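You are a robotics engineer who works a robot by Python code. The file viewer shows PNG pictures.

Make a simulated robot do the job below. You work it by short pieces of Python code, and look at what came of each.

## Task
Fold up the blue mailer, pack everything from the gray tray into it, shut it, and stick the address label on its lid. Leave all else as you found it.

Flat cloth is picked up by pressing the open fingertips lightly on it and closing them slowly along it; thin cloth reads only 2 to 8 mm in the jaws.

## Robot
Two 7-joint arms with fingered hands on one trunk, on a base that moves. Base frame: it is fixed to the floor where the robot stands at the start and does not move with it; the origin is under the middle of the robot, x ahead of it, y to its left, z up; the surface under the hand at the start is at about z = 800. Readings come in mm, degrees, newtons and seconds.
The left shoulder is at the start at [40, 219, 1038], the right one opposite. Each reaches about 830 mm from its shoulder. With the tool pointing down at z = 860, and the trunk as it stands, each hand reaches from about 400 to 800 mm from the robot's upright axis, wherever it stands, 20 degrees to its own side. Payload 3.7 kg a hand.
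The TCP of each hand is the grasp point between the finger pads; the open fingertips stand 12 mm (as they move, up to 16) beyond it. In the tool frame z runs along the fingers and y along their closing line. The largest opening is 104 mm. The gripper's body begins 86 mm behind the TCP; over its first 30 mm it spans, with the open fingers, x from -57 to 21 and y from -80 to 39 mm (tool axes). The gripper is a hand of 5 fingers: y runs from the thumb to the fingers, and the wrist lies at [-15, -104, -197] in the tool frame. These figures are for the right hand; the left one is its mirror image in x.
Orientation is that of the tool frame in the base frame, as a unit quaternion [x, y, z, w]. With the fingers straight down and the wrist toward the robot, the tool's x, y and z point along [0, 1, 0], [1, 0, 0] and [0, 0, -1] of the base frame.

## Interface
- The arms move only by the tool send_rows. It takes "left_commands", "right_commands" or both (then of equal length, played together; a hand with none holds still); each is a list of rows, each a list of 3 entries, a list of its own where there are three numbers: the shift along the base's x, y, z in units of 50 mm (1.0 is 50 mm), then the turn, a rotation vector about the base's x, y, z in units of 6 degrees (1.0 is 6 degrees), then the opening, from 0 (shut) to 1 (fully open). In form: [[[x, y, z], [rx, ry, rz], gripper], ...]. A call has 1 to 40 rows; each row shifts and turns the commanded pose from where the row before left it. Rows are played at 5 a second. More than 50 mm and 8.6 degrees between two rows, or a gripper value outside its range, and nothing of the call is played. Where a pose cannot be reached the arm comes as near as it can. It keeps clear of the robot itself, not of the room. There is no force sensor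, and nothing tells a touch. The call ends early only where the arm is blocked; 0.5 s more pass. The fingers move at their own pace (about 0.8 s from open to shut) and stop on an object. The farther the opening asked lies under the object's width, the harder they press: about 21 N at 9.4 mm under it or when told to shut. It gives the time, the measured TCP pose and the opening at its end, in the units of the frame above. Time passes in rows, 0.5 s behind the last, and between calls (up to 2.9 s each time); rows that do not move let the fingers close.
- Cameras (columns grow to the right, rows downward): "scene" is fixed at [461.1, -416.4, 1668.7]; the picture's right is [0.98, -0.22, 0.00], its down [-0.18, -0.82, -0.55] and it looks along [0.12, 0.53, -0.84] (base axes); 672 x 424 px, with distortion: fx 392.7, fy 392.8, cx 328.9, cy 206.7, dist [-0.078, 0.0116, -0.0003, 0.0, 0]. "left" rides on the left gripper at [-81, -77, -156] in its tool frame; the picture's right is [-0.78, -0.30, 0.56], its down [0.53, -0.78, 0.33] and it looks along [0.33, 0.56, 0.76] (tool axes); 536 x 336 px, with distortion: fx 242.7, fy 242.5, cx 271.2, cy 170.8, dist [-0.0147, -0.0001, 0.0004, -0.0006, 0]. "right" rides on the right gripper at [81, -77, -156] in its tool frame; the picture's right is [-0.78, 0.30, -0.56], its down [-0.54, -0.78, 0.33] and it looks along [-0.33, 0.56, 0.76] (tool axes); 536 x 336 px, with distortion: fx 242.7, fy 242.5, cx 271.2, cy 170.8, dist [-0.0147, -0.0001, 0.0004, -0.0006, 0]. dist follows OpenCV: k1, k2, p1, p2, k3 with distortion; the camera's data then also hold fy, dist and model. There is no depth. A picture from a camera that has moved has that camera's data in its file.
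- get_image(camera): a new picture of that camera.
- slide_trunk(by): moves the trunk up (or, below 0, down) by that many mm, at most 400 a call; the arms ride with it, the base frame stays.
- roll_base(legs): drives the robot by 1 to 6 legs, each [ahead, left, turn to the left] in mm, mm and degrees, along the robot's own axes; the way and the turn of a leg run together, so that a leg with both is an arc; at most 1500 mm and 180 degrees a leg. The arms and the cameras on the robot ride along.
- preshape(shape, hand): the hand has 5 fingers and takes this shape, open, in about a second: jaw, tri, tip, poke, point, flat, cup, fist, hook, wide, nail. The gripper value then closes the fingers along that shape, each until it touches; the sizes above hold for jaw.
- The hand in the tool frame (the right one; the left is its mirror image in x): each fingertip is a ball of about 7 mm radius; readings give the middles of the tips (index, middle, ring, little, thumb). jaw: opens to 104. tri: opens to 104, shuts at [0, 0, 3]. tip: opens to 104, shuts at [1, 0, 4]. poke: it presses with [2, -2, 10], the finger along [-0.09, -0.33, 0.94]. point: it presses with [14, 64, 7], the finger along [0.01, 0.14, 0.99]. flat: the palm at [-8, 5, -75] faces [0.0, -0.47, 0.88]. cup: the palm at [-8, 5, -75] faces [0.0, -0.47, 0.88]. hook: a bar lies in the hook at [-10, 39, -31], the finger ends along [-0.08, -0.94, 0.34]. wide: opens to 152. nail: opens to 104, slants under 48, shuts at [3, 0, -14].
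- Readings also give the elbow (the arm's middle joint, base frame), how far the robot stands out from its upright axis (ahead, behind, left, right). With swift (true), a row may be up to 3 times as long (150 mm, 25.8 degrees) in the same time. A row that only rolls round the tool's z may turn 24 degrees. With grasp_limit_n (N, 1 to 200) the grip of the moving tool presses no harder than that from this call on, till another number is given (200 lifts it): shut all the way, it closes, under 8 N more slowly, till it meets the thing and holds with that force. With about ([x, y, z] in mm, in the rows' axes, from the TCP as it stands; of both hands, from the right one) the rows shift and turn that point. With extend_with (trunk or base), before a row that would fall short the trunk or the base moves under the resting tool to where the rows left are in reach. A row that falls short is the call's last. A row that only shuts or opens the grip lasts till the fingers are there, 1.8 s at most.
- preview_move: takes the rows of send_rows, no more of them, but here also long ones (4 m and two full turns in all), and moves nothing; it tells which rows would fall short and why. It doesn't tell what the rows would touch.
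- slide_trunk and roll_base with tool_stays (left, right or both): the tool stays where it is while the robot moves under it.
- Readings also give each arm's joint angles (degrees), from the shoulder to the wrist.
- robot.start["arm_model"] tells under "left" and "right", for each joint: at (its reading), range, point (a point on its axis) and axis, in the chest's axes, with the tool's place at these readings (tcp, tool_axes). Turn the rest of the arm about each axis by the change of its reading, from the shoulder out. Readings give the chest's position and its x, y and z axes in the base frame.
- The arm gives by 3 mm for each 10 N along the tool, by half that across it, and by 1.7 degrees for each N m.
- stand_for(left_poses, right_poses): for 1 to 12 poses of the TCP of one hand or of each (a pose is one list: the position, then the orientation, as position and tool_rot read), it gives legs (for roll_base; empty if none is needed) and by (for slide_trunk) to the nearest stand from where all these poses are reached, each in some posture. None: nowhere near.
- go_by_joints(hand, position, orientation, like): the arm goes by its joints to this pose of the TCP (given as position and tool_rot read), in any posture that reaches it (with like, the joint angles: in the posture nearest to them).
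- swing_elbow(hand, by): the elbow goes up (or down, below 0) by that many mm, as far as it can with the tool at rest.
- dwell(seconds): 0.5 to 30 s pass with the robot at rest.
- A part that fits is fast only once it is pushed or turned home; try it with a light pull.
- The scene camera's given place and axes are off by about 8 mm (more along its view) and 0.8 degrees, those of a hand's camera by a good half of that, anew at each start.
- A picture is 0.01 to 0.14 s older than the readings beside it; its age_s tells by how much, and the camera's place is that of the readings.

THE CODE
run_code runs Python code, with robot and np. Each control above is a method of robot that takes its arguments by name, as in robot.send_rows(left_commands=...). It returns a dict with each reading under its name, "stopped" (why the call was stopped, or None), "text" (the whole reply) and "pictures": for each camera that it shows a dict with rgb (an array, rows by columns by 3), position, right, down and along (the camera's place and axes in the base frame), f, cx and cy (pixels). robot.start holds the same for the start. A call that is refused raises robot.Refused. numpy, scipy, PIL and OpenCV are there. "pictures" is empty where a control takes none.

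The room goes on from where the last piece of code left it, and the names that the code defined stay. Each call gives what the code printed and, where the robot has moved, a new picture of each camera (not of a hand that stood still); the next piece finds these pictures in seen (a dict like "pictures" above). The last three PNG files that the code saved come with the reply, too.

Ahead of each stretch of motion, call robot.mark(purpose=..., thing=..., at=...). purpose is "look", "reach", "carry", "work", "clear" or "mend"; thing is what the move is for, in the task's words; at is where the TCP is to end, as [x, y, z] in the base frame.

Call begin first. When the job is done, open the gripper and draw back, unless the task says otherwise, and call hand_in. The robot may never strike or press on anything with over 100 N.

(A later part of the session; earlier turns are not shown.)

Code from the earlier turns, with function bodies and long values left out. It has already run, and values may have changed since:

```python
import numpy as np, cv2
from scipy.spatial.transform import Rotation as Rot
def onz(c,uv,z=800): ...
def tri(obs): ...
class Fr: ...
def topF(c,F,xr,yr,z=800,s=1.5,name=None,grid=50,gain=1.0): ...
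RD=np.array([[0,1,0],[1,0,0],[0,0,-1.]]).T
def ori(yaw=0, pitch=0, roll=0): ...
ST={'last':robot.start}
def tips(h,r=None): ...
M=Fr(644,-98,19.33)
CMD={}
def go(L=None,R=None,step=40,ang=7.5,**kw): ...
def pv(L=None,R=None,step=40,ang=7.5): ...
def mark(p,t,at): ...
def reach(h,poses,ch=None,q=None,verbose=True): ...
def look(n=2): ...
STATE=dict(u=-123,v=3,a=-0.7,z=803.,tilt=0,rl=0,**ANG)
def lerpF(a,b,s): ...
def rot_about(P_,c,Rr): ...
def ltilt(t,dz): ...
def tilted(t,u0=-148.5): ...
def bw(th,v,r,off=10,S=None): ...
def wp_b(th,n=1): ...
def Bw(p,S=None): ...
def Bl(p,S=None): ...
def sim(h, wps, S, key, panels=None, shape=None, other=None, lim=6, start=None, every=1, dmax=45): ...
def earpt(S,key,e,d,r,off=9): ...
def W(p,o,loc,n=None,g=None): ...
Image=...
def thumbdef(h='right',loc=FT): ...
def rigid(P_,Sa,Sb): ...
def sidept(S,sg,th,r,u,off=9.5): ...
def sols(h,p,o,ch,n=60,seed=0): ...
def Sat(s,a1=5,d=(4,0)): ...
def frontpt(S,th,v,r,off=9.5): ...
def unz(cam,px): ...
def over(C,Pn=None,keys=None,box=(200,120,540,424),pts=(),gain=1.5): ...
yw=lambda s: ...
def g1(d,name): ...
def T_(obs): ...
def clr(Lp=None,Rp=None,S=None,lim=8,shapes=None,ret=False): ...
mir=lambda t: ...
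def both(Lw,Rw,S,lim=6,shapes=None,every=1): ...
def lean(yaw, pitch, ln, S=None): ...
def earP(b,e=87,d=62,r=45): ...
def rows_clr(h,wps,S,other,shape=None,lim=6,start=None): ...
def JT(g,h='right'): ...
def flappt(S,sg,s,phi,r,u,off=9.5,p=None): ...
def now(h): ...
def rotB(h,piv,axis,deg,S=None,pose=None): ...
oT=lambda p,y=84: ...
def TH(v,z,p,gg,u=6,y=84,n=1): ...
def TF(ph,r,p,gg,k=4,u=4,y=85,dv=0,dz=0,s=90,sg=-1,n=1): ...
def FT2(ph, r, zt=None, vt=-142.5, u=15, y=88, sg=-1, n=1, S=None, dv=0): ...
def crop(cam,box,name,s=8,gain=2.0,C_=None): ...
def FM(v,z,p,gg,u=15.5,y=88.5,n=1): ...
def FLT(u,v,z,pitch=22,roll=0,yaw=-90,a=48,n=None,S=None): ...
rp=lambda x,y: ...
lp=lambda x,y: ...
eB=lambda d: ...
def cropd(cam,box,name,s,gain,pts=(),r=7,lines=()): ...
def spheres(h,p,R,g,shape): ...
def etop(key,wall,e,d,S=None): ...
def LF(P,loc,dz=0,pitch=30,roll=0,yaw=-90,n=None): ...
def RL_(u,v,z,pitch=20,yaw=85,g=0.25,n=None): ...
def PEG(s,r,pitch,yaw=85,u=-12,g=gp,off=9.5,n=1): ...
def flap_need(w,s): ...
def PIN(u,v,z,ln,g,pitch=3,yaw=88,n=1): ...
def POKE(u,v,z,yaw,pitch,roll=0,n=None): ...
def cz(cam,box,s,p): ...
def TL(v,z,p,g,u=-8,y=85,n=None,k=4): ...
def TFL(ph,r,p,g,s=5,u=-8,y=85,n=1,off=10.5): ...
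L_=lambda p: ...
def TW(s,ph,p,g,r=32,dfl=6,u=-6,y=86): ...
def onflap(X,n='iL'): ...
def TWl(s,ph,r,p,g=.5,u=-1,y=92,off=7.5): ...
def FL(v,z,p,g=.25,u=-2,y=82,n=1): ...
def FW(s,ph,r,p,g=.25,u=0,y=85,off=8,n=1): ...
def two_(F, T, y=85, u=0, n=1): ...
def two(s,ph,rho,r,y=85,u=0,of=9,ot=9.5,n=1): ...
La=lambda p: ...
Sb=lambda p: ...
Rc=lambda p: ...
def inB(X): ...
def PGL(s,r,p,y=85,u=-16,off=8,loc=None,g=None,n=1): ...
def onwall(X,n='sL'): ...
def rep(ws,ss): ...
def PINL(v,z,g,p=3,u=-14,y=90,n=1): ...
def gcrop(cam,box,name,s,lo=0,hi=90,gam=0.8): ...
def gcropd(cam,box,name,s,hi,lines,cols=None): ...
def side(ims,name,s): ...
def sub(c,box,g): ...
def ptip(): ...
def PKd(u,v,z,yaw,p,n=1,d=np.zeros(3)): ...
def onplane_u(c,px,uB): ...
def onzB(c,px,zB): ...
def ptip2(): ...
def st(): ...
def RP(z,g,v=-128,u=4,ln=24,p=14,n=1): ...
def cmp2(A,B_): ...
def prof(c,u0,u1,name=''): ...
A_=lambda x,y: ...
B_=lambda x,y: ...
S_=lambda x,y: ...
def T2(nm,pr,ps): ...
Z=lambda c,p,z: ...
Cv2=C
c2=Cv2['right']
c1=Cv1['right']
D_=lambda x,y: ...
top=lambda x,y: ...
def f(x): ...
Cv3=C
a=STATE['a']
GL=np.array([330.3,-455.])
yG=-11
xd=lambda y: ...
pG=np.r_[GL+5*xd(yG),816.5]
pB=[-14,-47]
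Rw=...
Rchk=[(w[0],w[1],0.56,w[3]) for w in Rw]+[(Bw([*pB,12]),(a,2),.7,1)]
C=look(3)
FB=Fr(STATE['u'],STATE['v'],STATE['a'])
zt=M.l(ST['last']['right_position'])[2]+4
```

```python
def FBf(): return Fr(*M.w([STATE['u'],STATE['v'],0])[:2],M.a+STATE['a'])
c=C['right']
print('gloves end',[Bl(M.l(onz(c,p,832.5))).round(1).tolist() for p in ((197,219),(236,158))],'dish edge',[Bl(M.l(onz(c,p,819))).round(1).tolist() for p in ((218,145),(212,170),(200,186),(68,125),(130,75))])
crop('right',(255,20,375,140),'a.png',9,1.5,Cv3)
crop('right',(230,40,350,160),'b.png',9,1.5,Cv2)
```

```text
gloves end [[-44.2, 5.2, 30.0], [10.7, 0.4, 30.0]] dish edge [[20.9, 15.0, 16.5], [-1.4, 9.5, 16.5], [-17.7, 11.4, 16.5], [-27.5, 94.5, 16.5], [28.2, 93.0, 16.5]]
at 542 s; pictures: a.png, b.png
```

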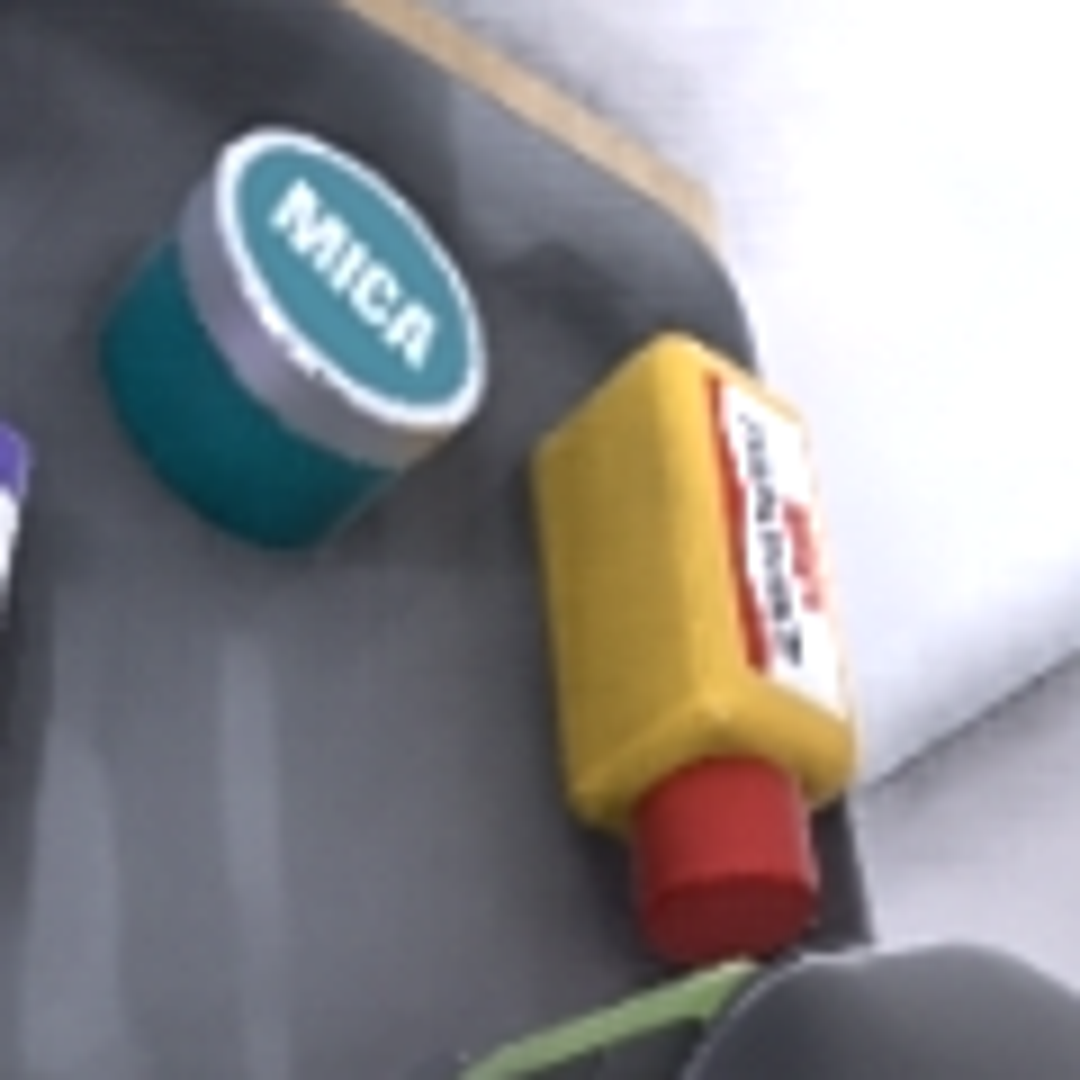

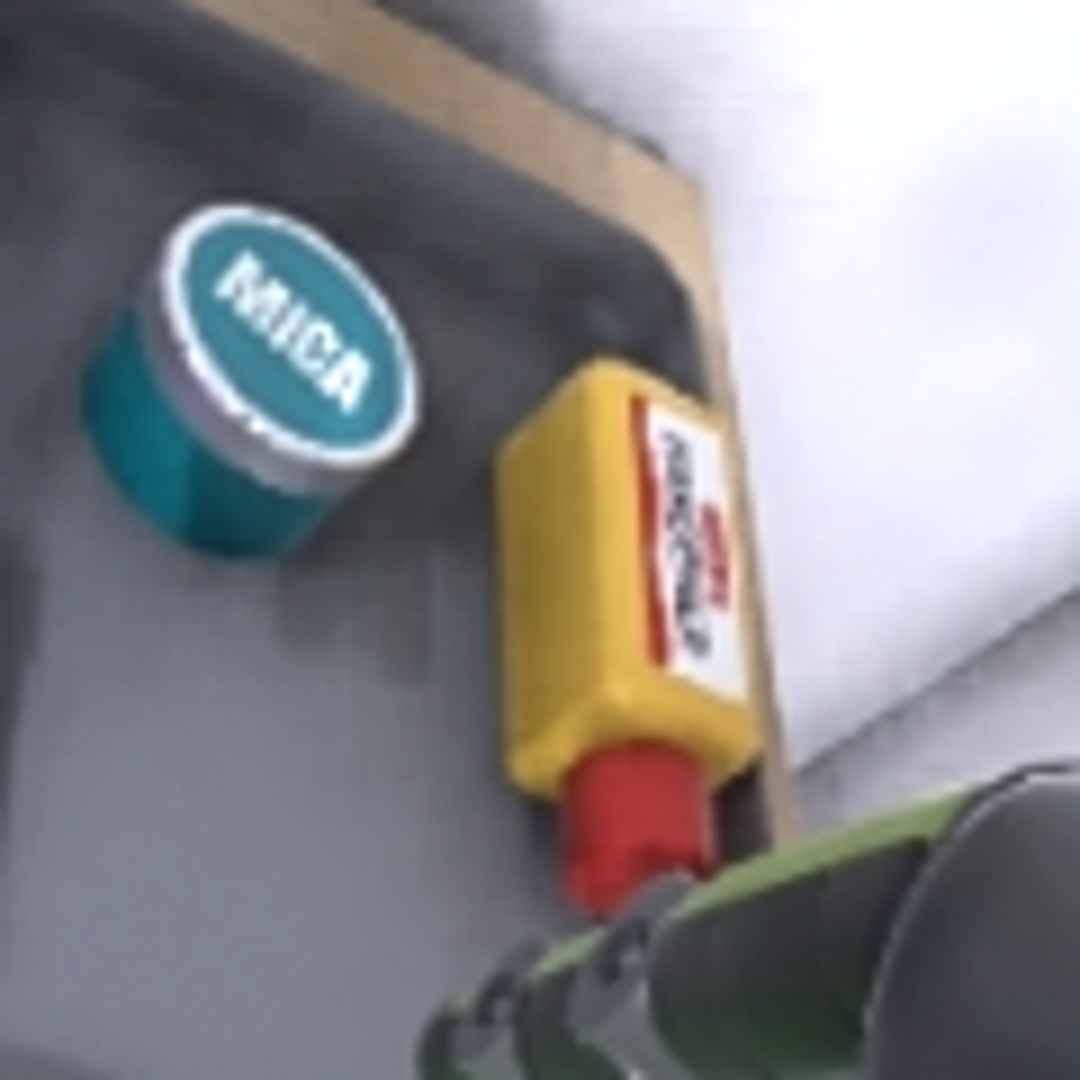

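```python
c3=Cv3['right']; P3=lambda x,y:(255+x/9-.5,20+y/9-.5); P2=lambda x,y:(230+x/9-.5,40+y/9-.5)
for nm,p3,p2 in (('red far',(712,378),(636,397)),('red near',(757,668),(655,662)),('label near right',(838,715),(742,698)),('top near left corner',(718,712),(618,708)),('jar top centre',(352,278),(292,335))):
    X,res=tri([(c3,P3(*p3)),(c2,P2(*p2))]); print(nm,M.l(X).round(1),res)
for z in (833,):
    print('yellow top',[Z(c3,P3(*p),z).tolist() for p in ((668,345),(790,410),(852,725),(712,700))])
print('yellow bottom',[Z(c3,P3(*p),808).tolist() for p in ((535,455),(575,805))])
print('cap end',Z(c3,P3(730,918),819))
print('jar', Z(c3,P3(352,278),834),Z(c2,P2(292,335),834))
print('rim',[Z(c2,P2(*p),822).tolist() for p in ((705,380),(770,840),(600,215),(250,30))])
x=reach('right',[([362,-606,820],lean(88,0,35)),([362,-606,820],lean(88,-15,35)),([362,-606,820],lean(88,-15,45)),([362,-606,820],(-5,20)),([385,-545,822],(0,20)),([385,-545,822],(-30,20)),([385,-545,822],(20,20))])
```

```text
red far [ 402.  -610.5  830.9] [array([0., 0.]), array([-0., -0.])]
red near [ 352.1 -607.5  831.5] [array([-0., -0.]), array([0., 0.])]
label near right [ 355.3 -628.4  827.9] [array([0.1, 0.2]), array([-0.1, -0.1])]
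top near left corner [ 343.6 -600.9  829.5] [array([0.1, 0.3]), array([-0.1, -0.3])]
jar top centre [ 388.6 -549.6  826.9] [array([0.1, 0.1]), array([-0.1, -0.1])]
yellow top [[399.9, -599.3, 833.0], [401.4, -623.7, 833.0], [348.4, -623.0, 833.0], [341.2, -595.3, 833.0]]
yellow bottom [[401.7, -599.3, 808.0], [342.1, -597.0, 808.0]]
cap end [ 323.1 -610.1  819. ]
jar [ 378.1 -542.6  834. ] [ 380.6 -544.9  834. ]
rim [[423.5, -636.0, 822.0], [335.8, -636.9, 822.0], [449.0, -616.1, 822.0], [449.6, -548.0, 822.0]]
right [362, -606, 820]  [82, 27, -76, 19, 125, -63, -119] ERR 34 1 elb [-66, -628, 1004] wr [220, -692, 984]
right [362, -606, 820]  [82, 22, -65, 19, 95, -58, -105] ERR 12 0 elb [-56, -604, 1008] wr [234, -646, 1003]
right [362, -606, 820]  [74, 29, -55, 36, 85, -50, -101] ok 0 0 elb [-78, -641, 973] wr [215, -649, 983]
right [362, -606, 820] (-5, 20) [67, 31, -50, 52, 37, -44, 25] ok 0 0 elb [-93, -650, 940] wr [196, -607, 970]
right [385, -545, 822] (0, 20) [70, 22, -50, 43, 38, -41, 19] ok 0 0 elb [-70, -607, 949] wr [219, -560, 972]
right [385, -545, 822] (-30, 20) [73, 11, -53, 35, 7, -58, 59] ok 0 0 elb [-51, -546, 961] wr [234, -475, 972]
right [385, -545, 822] (20, 20) [74, 19, -40, 24, 73, -41, -35] ok 0 0 elb [-58, -590, 972] wr [234, -616, 972]
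at 542 s; pictures: none, as the robot has not moved
```

```python
r=go(R=[(Bw([-14,-50,13.5]),(a,2),0,2)])
mark('clear','gloves box',Bw([-14,-50,110]))
r=go(R=[(None,None,.72,1)])
def oY(yaw,p=3,ln=25): return ori(yaw,0,0) if 0 else (Rot.from_euler('z',yaw,degrees=True)*Rot.from_euler('x',-ln,degrees=True)*Rot.from_euler('y',-p,degrees=True)).as_matrix()@RD
Ry=oY(-2.5); print((Ry@[-15,-104,-197]).round())
pY=np.array([363.,-611.5,818.5])-Ry@[-2.5,0,3.5]; print(pY)
Rp=oY(a+90); pYB=Bw([46,-42,16])-Rp@[-2.5,0,3.5]
x=reach('right',[(pY+[0,0,40],Ry),(pY,Ry),(np.array([100,-450,930]),oY(30)),(pYB+[0,0,100],Rp),(pYB,Rp)])
clr(None,(pYB,Rp,.92),STATE,12)
print((JT(.96,'right')@Ry.T+pY).round(1))
```

```text
t 542.7 stopped None base [364.3, -494.1, 19.8] chest [364.8, -494.7, 1034.1]
  left M [-30.  128.1 956. ] w 37.7 jaw q [50, 98, -35, 102, 129, -75, -47]
  right M [  12.2 -175.4  815.9] w 50.2 jaw q [90, -1, -94, 104, 52, -98, 107]
  err right [ 0.5  1.2 -0.1] [-0.1  0.1  0.1] tips [[43.2, -169.9, 812.1], [40.6, -188.1, 812.4], [-26.0, -173.8, 811.1]]
t 543.9 stopped None base [364.3, -494.1, 19.8] chest [364.9, -494.7, 1034.2]
  left M [-29.8 128.  955.8] w 37.7 jaw q [50, 98, -35, 102, 129, -75, -47]
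  right M [  12.3 -175.5  815.8] w 75.8 jaw q [90, -1, -94, 104, 51, -98, 108]
  err right [ 0.6  1.1 -0.2] [-0.1  0.1 -0. ] tips [[56.8, -171.8, 813.8], [55.2, -187.6, 813.2], [-33.8, -173.4, 811.0]]
[-111.   72.  180.]
[ 362.98026177 -607.75266616  820.61118438]
right [363, -608, 861]  [90, 13, -89, 21, 58, -55, 11] ok 0 0 elb [-42, -554, 1038] wr [251, -536, 1041]
right [363, -608, 821]  [85, 12, -79, 19, 47, -53, 11] ok 0 0 elb [-42, -549, 1012] wr [251, -536, 1001]
right [100, -450, 930]  [89, 47, -74, 121, 55, -87, 32] ok 0 0 elb [-123, -719, 1039] wr [-33, -449, 1110]
right [68, -171, 921]  [88, 15, -76, 101, 71, -62, -8] ok 0 0 elb [-44, -565, 1032] wr [-4, -283, 1101]
right [68, -171, 821]  [76, 16, -81, 102, 58, -56, -7] ok 0 0 elb [-53, -570, 965] wr [-4, -283, 1001]
LR 225 index/middleP | r:table 9 thumb | r:base index9,thumb8 | r:b little8
[[ 420.2 -604.8  818. ]
 [ 419.5 -620.6  824.3]
 [ 419.7 -634.3  835.2]
 [ 415.7 -639.9  858.3]
 [ 305.2 -607.4  816. ]]
at 544 s; pictures: scene, right
```

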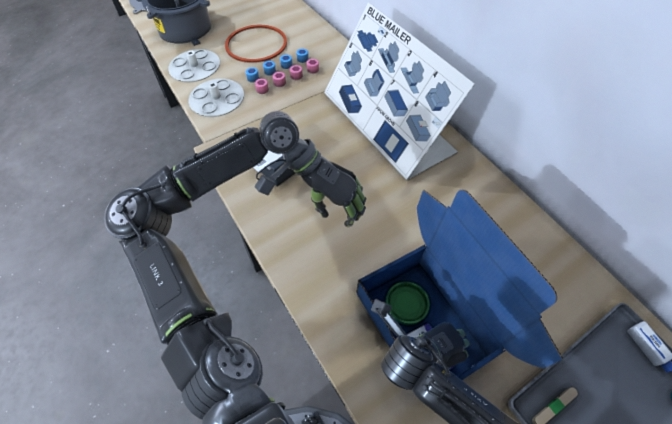

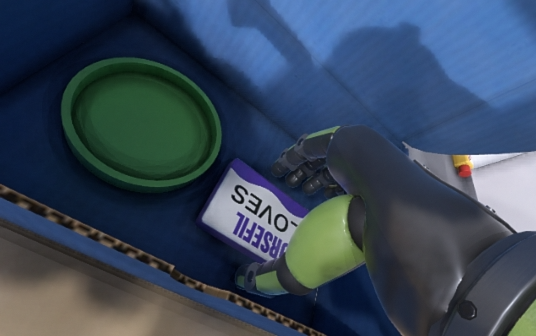

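```python
Rw=[(Bw([-14,-50,62]),(a,2),.72,1),(Bw([-14,-55,110]),(a,2),.72,1),(np.array([10,-290,928.]),oY(-2,3,5),.8,3),(np.array([70,-430,925.]),oY(-2,3,12),.9,4),(pY+[-30,8,62],Ry,.96,6),(pY+[0,0,32],Ry,.96,1)]
rows_clr('right',Rw,STATE,None,lim=8)
pv(R=Rw,step=50)
mark('reach','hardener bottle',pY)
r=go(R=Rw,step=50)
C=look(4); Cv5=C
Image.fromarray(np.clip(C['right']['rgb']*1.4,0,255).astype(np.uint8)).resize((1340,840),Image.BICUBIC).save('b.png')
x=topF(C['right'],M,(280,470),(-680,-470),831,4.5,'a.png',25,1.5)
```

```text
0 
1 
2 
3 
4 
5 
6 
7 
8 
9 
10 
11 
12 
13 
14 
15 
16 
17 every row is in reach
right fingertips at the last pose, as now bent (base frame): [[1229.0, -535.0, 848.0], [1233.0, -550.0, 855.0], [1237.0, -563.0, 866.0], [1238.0, -570.0, 884.0], [1145.0, -567.0, 847.0]]
t 548.5 stopped None base [364.3, -494.1, 19.8] chest [366.3, -494.8, 1040.1]
  left M [-31.4 128.8 955.3] w 37.7 jaw q [50, 99, -36, 102, 130, -74, -48]
  right M [ 363.1 -608.5  852. ] w 96.1 jaw q [91, 14, -99, 23, 65, -53, 14]
  err right [ 0.2 -0.8 -0.6] [-0.   0.  -0.2] tips [[419.4, -605.9, 849.4], [419.5, -621.5, 855.4], [305.4, -607.8, 847.4]]
at 549 s; pictures: scene, right, b.png, a.png
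```

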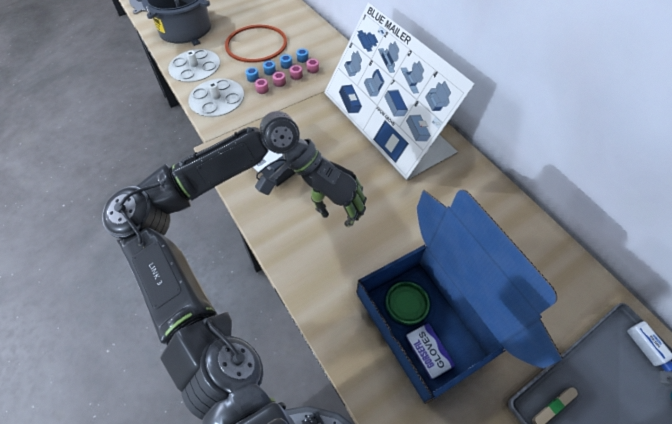

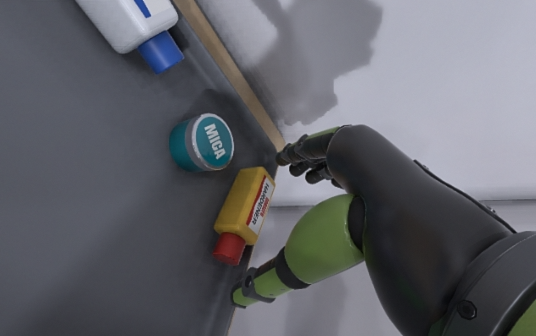

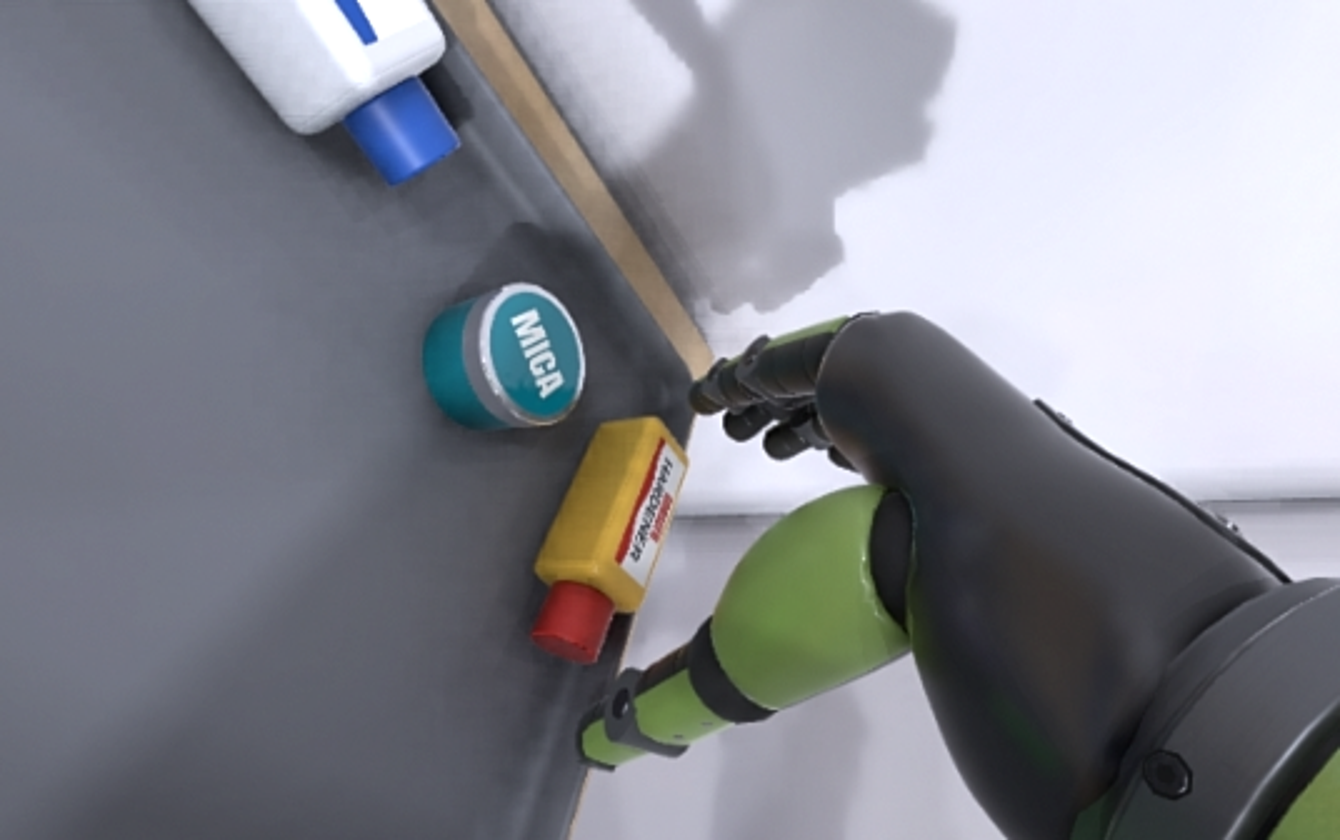

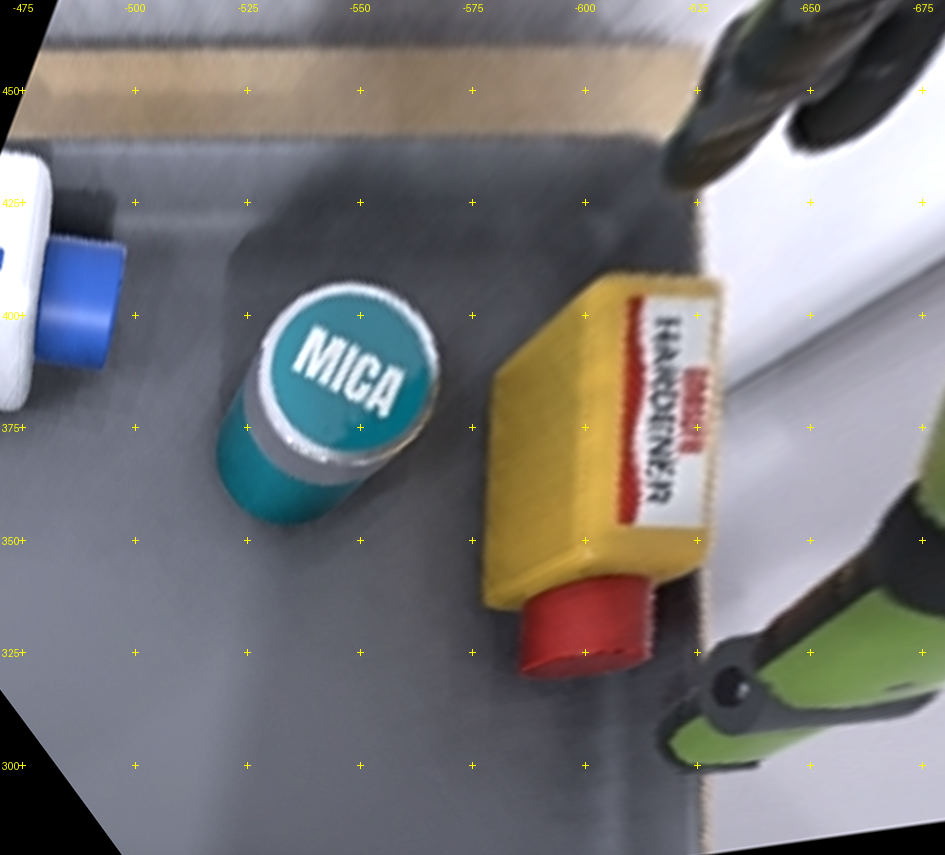

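```python
pY=np.array([367.5,-609.3,820.])
r=go(R=[(pY,Ry,.96,2)]); print(M.l(tips('right')).round(1))
r=go(R=[(None,None,0.0,1),(None,None,0.0,1)],grasp_limit_n=9); print(M.l(tips('right')).round(1))
C=look(3)
Image.fromarray(np.clip(C['right']['rgb']*1.4,0,255).astype(np.uint8)).resize((1340,840),Image.BICUBIC).save('b.png')
pYB=Bw([46,-40,15.5])-Rp@[-2.5,0,3.5]
Rw=[(pY+[-8,4,45],Ry,0,1),(np.array([200,-530,915.]),oY(20),0,4),(np.array([60,-400,930.]),oY(55),0,5),(Bw([5,-130,128]),oY(a+85),0,4),(pYB+[-10,-8,100],Rp,0,2),(pYB+[0,0,55],Rp,0,1),(pYB+[0,0,14],Rp,0,1)]
Rchk=[(w[0],w[1],0.8,w[3]) for w in Rw]+[(pYB,Rp,.92,1)]
rows_clr('right',Rchk,STATE,None,lim=10,start=(CMD['right'][0],CMD['right'][1],.8))
pv(R=Rw,step=50,ang=8.4)
```

```text
t 549.5 stopped None base [364.3, -494.0, 19.8] chest [365.6, -495.0, 1036.6]
  left M [-31.3 128.1 955. ] w 37.7 jaw q [50, 98, -35, 102, 129, -75, -48]
  right M [ 366.  -611.4  817.1] w 96.1 jaw q [87, 6, -95, 5, 68, -47, 4]
  err right [-1.5 -2.1 -2.9] [-0.  -0.  -0.3] tips [[422.3, -609.0, 814.5], [422.3, -624.6, 820.5], [308.3, -610.5, 812.4]]
[[ 422.3 -609.   814.5]
 [ 422.3 -624.6  820.5]
 [ 420.9 -638.   832. ]
 [ 419.9 -643.1  855.7]
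 [ 308.3 -610.5  812.4]]
t 551.0 stopped None base [364.3, -494.1, 19.8] chest [365.5, -494.8, 1036.6]
  left M [-31.2 128.5 954.7] w 37.7 jaw q [50, 98, -35, 102, 129, -75, -48]
  right M [ 365.8 -611.5  817.1] w 80.2 jaw q [87, 6, -95, 5, 68, -47, 4]
  err right [-1.7 -2.2 -2.9] [ 0.1  0.  -0.4] tips [[412.5, -609.0, 813.1], [411.8, -624.8, 820.2], [316.1, -611.4, 812.4]]
[[ 412.5 -609.   813.1]
 [ 411.8 -624.8  820.2]
 [ 405.6 -637.5  831. ]
 [ 419.7 -643.3  855.6]
 [ 316.1 -611.4  812.4]]
0 
1 
2 
3 
4 
5 
6 
7 
8 
9 
10 r:dR ring8
11 
12 
13 
14 
15 
16 r:lid little9
17 r:b little8
18 r:table 8 thumb | r:base index9,thumb7 | r:b little8
18 every row is in reach
right fingertips at the last pose, as now bent (base frame): [[747.0, -193.0, 830.0], [761.0, -188.0, 837.0], [776.0, -190.0, 847.0], [777.0, -175.0, 872.0], [781.0, -282.0, 829.0]]
at 551 s; pictures: scene, right, b.png
```

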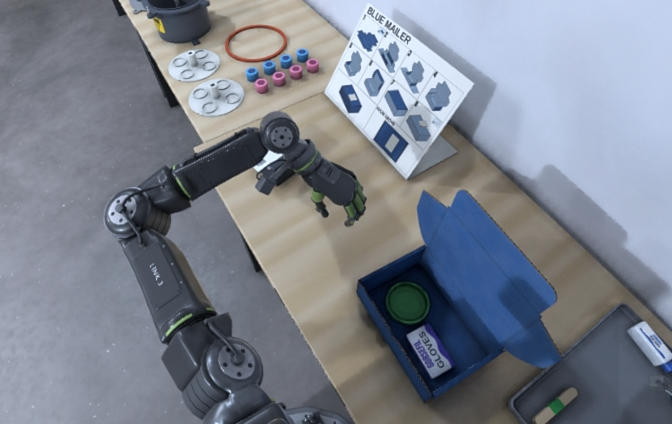

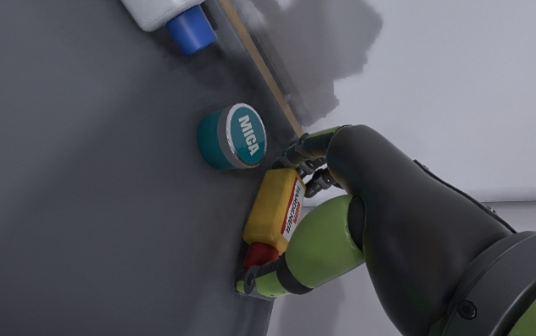

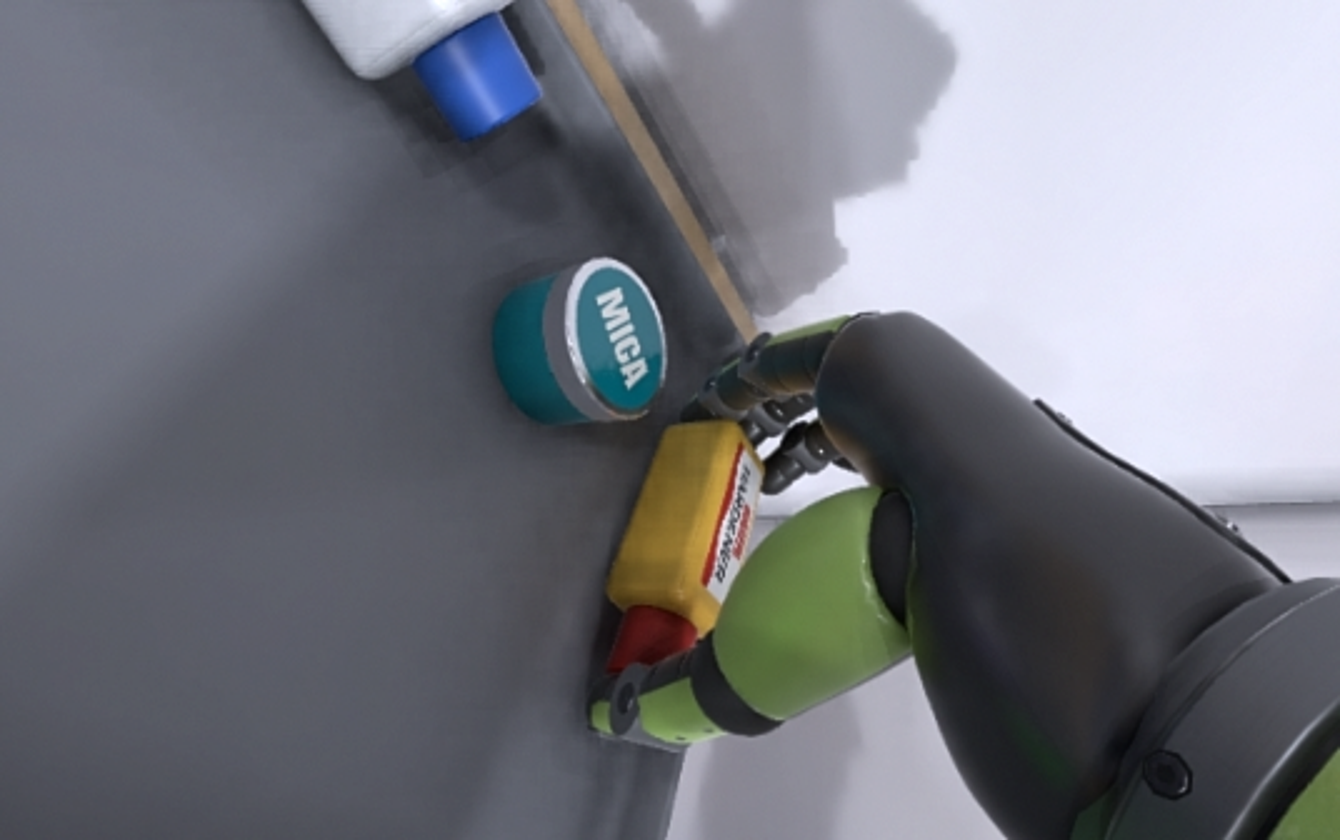

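```python
pYB=Bw([45,-40,13.5])-Rp@[-2.5,0,3.5]
Rw=[(pY+[-12,4,45],Ry,0,1),(np.array([190,-530,915.]),oY(20),0,4),(np.array([35,-415,930.]),oY(55),0,5),(Bw([-5,-130,128]),oY(a+85),0,4),(pYB+[-14,-8,100],Rp,0,2),(pYB+[-2,0,55],Rp,0,1),(pYB+[0,0,14],Rp,0,1)]
Rchk=[(w[0],w[1],0.8,w[3]) for w in Rw]
rows_clr('right',Rchk,STATE,None,lim=12,start=(CMD['right'][0],CMD['right'][1],.8))
mark('carry','hardener bottle',pYB)
r=go(R=Rw,step=50,ang=8.4)
print(Bl(M.l(tips('right'))).round(1))
C=look(3)
Image.fromarray(np.clip(C['right']['rgb']*1.8,0,255).astype(np.uint8)).resize((1340,840),Image.BICUBIC).save('b.png')
```

```text
0 
1 
2 
3 
4 
5 
6 
7 
8 
9 
10 
11 
12 
13 
14 
15 
16 r:lid little12
17 r:b little9
t 556.2 stopped None base [364.3, -494.1, 19.8] chest [365.3, -494.9, 1035.5]
  left M [-31.3 128.6 954.6] w 37.7 jaw q [50, 98, -35, 102, 129, -75, -48]
  right M [  68.3 -171.2  831.4] w 81.7 jaw q [95, 16, -100, 103, 64, -41, 5]
  err right [ 0.9 -1.7 -0.7] [-0.   0.1 -0.1] tips [[65.7, -124.5, 827.4], [80.9, -125.6, 834.7], [68.4, -218.5, 826.8]]
[[ 37.5   4.6  24.9]
 [ 52.7   4.2  32.2]
 [ 66.3  -0.9  42.8]
 [ 71.4  13.5  67.3]
 [ 44.6 -89.2  24.3]]
at 556 s; pictures: scene, right, b.png
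```

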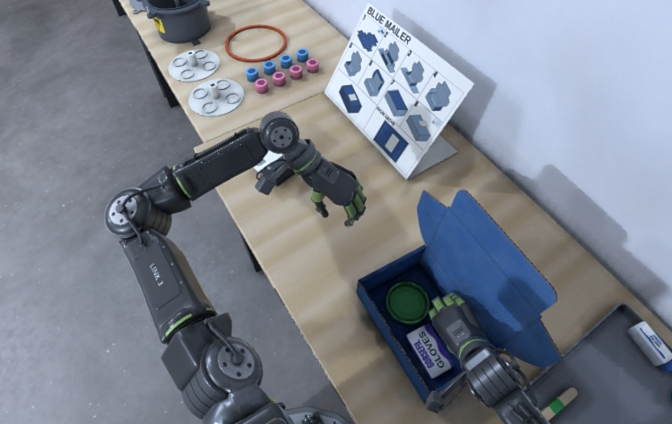

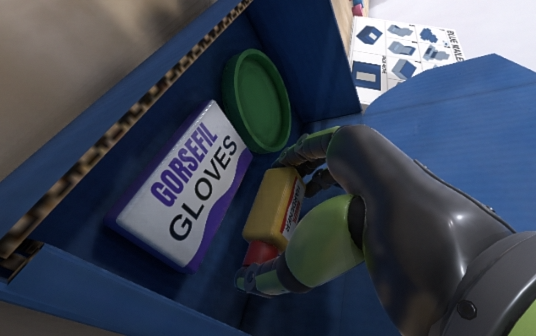

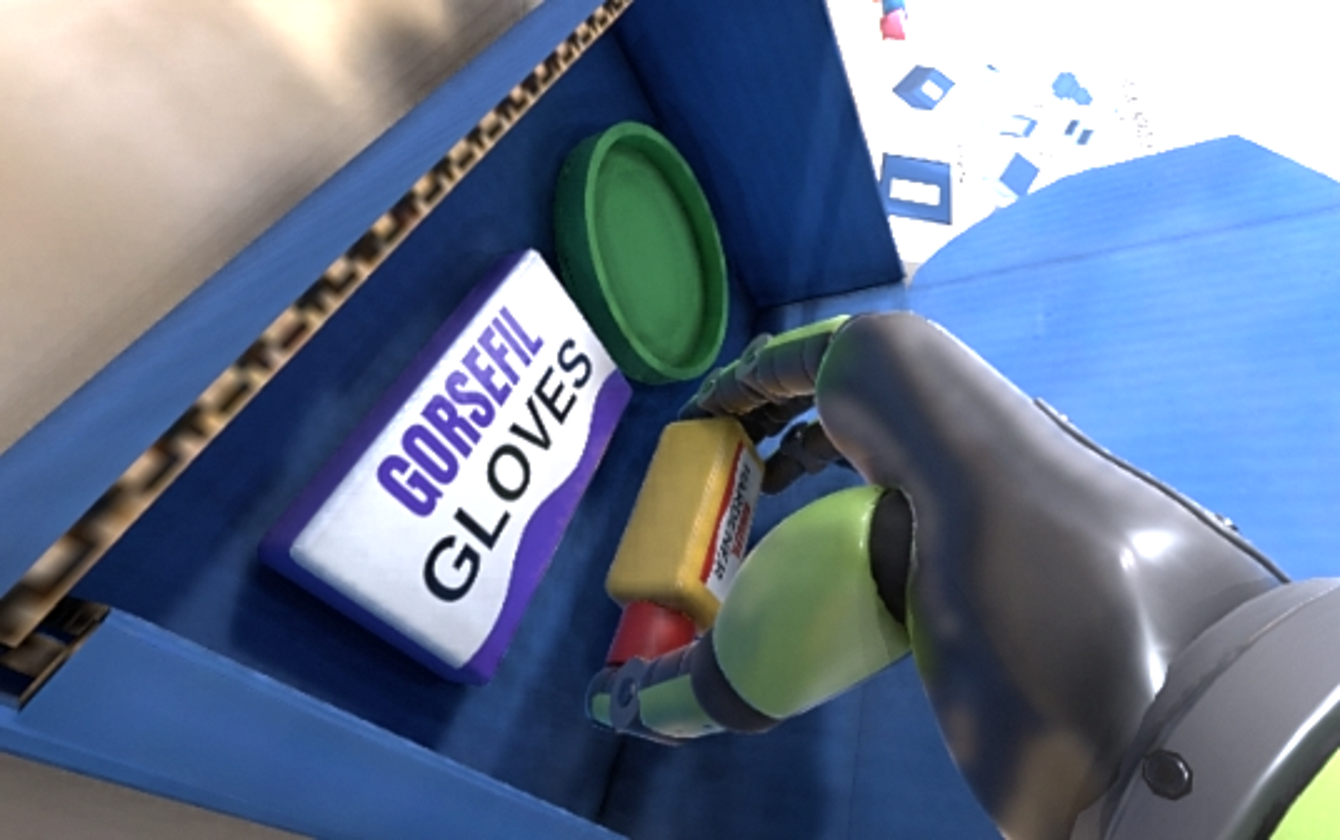

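```python
r=go(R=[(pYB+[0,0,0.3],Rp,0,2)])
mark('clear','hardener bottle',pYB+[-14,-8,100])
r=go(R=[(None,None,.92,1)])
# sticks: ends from two views
c=Cv3['right']
print([Z(c,D_(*p),821).tolist() for p in ((222,527),(113,772),(239,760))],[Z(c1,B_(*p),821).tolist() for p in ((110,275),(676,152))])
ST_c=np.array([148.5,-403.])
pS=np.array([146,-403,815.5]); oS=(87.5,0)
Rw=[(pYB+[-2,0,50],Rp,.92,1),(pYB+[-14,-8,98],Rp,.92,1),(Bw([-5,-140,128]),oY(a+88,2,16),.6,3),(np.array([40,-390,922.]),oY(87.5,1,8),.42,3),(pS+[-12,-6,62],oS,.42,3),(pS+[0,0,26],oS,.42,1)]
rows_clr('right',Rw+[(pS,oS,.42,1)],STATE,None,lim=14)
pv(R=Rw,step=50)
```

```text
t 557.0 stopped None base [364.3, -494.1, 19.8] chest [365.3, -495.0, 1035.5]
  left M [-31.3 128.5 954.6] w 37.7 jaw q [50, 98, -35, 102, 129, -75, -48]
  right M [  68.5 -171.1  816.9] w 81.7 jaw q [93, 16, -101, 102, 62, -40, 6]
  err right [ 1.2 -1.7 -1.5] [-0.1  0.1 -0.1] tips [[65.9, -124.5, 812.8], [81.2, -125.5, 820.1], [68.6, -218.5, 812.4]]
t 558.0 stopped None base [364.3, -494.1, 19.8] chest [365.2, -495.0, 1035.5]
  left M [-31.4 128.5 954.7] w 37.7 jaw q [50, 98, -35, 102, 129, -75, -48]
  right M [  68.6 -170.9  816.9] w 96.9 jaw q [93, 16, -101, 102, 62, -40, 6]
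  err right [ 1.2 -1.5 -1.5] [-0.1  0.1 -0.1] tips [[65.6, -116.8, 813.3], [81.5, -117.7, 820.1], [68.3, -226.4, 811.3]]
[[205.1, -403.3, 821.0], [162.8, -395.6, 821.0], [162.8, -413.2, 821.0]] [[91.8, -400.5, 821.0], [205.6, -406.0, 821.0]]
0 r:b little11 | r:lid little11
1 r:lid little12
2 
3 
4 
5 
6 
7 
8 
9 
10 
11 
12 
13 
14 r:table 4 middle
14 every row is in reach
right fingertips at the last pose, as now bent (base frame): [[894.0, -381.0, 837.0], [910.0, -376.0, 837.0], [926.0, -370.0, 841.0], [941.0, -367.0, 858.0], [931.0, -484.0, 838.0]]
at 558 s; pictures: scene, right
```

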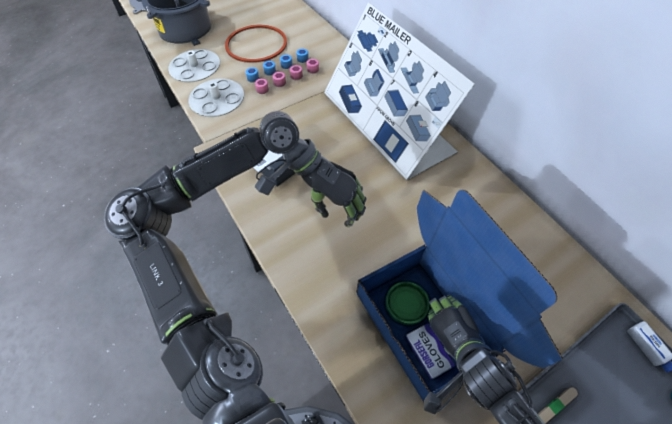

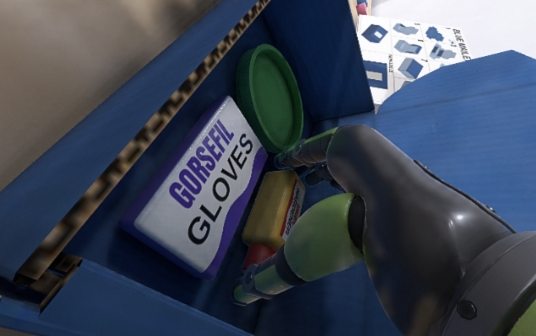

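```python
pS=np.array([144.5,-402.5,815.5]); oS=(88,0)
Rw=[(pYB+[-2,0,50],Rp,.92,1),(pYB+[-14,-8,98],Rp,.92,1),(Bw([-5,-140,128]),oY(a+88,2,16),.6,3),(np.array([40,-390,922.]),oY(88,1,8),.42,3),(pS+[-12,-6,62],oS,.42,3),(pS+[0,0,26],oS,.42,1)]
mark('reach','bundle of sticks',pS)
r=go(R=Rw,step=50)
C=look(3)
x=topF(C['right'],M,(60,240),(-480,-330),821,5,'a.png',25,1.5)
```

```text
t 561.3 stopped None base [364.3, -494.1, 19.8] chest [366.4, -495.8, 1036.1]
  left M [-31.  128.4 954.8] w 37.7 jaw q [50, 98, -35, 102, 129, -75, -48]
  right M [ 144.8 -406.1  843. ] w 43.2 jaw q [90, 37, -89, 75, 119, -68, -55]
  err right [ 0.3 -3.6  1.5] [-0.1  0.  -0.2] tips [[140.3, -377.3, 838.5], [156.4, -377.5, 839.5], [144.3, -435.0, 840.2]]
at 561 s; pictures: scene, right, a.png
```

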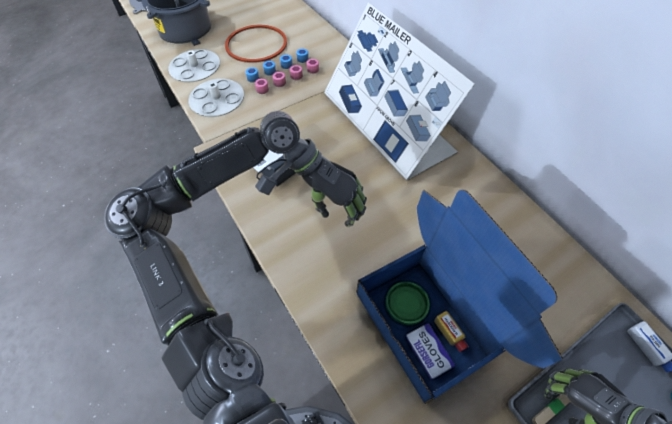

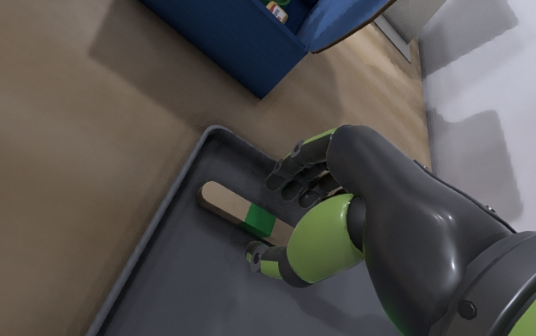

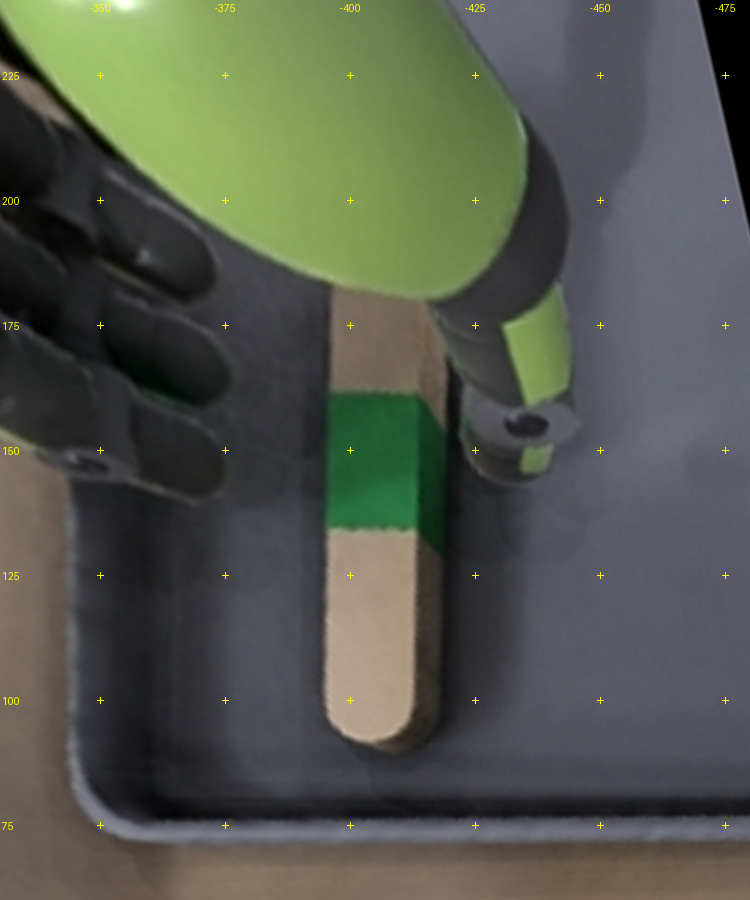

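```python
import inspect
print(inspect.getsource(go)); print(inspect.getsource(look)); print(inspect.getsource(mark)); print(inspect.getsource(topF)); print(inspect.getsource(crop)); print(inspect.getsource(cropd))
print(pS, CMD['right'][0], CMD['right'][2])
C=look(2)
crop('right',(0,0,536,336),'a.png',2.0,1.0,C)
crop('scene',(240,120,672,424),'b.png',3,1.0,C)
```

```text
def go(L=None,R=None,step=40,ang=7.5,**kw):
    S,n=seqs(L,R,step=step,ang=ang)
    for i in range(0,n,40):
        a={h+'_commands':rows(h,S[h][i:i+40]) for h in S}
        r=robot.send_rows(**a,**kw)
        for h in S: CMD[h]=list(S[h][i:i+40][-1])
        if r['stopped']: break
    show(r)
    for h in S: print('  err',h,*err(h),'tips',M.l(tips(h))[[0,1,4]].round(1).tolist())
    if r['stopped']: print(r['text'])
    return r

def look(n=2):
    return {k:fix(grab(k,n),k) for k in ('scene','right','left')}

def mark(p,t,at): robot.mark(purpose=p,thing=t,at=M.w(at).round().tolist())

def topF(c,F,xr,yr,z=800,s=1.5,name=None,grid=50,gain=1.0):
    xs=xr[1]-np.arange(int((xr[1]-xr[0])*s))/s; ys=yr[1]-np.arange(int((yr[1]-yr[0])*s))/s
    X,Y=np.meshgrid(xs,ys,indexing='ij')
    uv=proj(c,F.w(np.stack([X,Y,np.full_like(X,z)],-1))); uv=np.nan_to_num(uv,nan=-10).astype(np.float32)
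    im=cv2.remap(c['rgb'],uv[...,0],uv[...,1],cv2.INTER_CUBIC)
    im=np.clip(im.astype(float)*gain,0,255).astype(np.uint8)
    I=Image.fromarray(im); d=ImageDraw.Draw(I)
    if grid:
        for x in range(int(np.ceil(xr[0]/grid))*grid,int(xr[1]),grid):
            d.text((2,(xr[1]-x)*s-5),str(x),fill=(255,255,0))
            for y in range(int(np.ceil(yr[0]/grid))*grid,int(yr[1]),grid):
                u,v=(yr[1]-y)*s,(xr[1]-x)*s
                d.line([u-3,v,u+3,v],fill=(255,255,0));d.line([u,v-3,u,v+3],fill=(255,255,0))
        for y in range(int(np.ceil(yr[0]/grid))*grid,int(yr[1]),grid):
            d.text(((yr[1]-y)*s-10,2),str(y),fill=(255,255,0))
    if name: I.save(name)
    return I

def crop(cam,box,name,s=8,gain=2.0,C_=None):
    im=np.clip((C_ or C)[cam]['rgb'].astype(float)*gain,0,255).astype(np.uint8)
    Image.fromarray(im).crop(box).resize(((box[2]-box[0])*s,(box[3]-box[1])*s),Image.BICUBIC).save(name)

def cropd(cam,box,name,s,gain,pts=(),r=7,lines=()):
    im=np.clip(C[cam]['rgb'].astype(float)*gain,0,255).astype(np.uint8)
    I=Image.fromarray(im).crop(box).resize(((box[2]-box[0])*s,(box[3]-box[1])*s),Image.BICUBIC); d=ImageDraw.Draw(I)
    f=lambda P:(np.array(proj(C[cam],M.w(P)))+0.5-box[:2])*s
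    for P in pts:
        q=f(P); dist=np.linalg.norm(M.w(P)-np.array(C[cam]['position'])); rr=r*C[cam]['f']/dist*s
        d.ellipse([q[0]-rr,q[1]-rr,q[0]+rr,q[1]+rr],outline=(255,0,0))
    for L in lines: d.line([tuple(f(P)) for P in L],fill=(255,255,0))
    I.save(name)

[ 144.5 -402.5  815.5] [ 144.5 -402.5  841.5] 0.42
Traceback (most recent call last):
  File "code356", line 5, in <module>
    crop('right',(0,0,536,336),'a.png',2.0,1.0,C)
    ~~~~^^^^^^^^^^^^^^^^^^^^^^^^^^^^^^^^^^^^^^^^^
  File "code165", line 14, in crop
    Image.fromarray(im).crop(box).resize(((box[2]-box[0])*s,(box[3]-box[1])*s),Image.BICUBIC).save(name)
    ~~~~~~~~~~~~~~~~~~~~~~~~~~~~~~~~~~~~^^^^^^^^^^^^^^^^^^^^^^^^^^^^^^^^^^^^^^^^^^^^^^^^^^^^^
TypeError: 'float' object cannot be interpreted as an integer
at 561 s; pictures: none, as the robot has not moved
```

```python
crop('right',(0,0,536,336),'a.png',2,1.0,C)
crop('scene',(240,120,672,424),'b.png',3,1.0,C)
print(M.l(tips('right')).round(1))
```

```text
[[ 140.3 -377.3  838.5]
 [ 156.4 -377.5  839.5]
 [ 173.7 -376.9  843.1]
 [ 188.1 -375.7  855.1]
 [ 144.3 -435.   840.2]]
at 561 s; pictures: a.png, b.png
```

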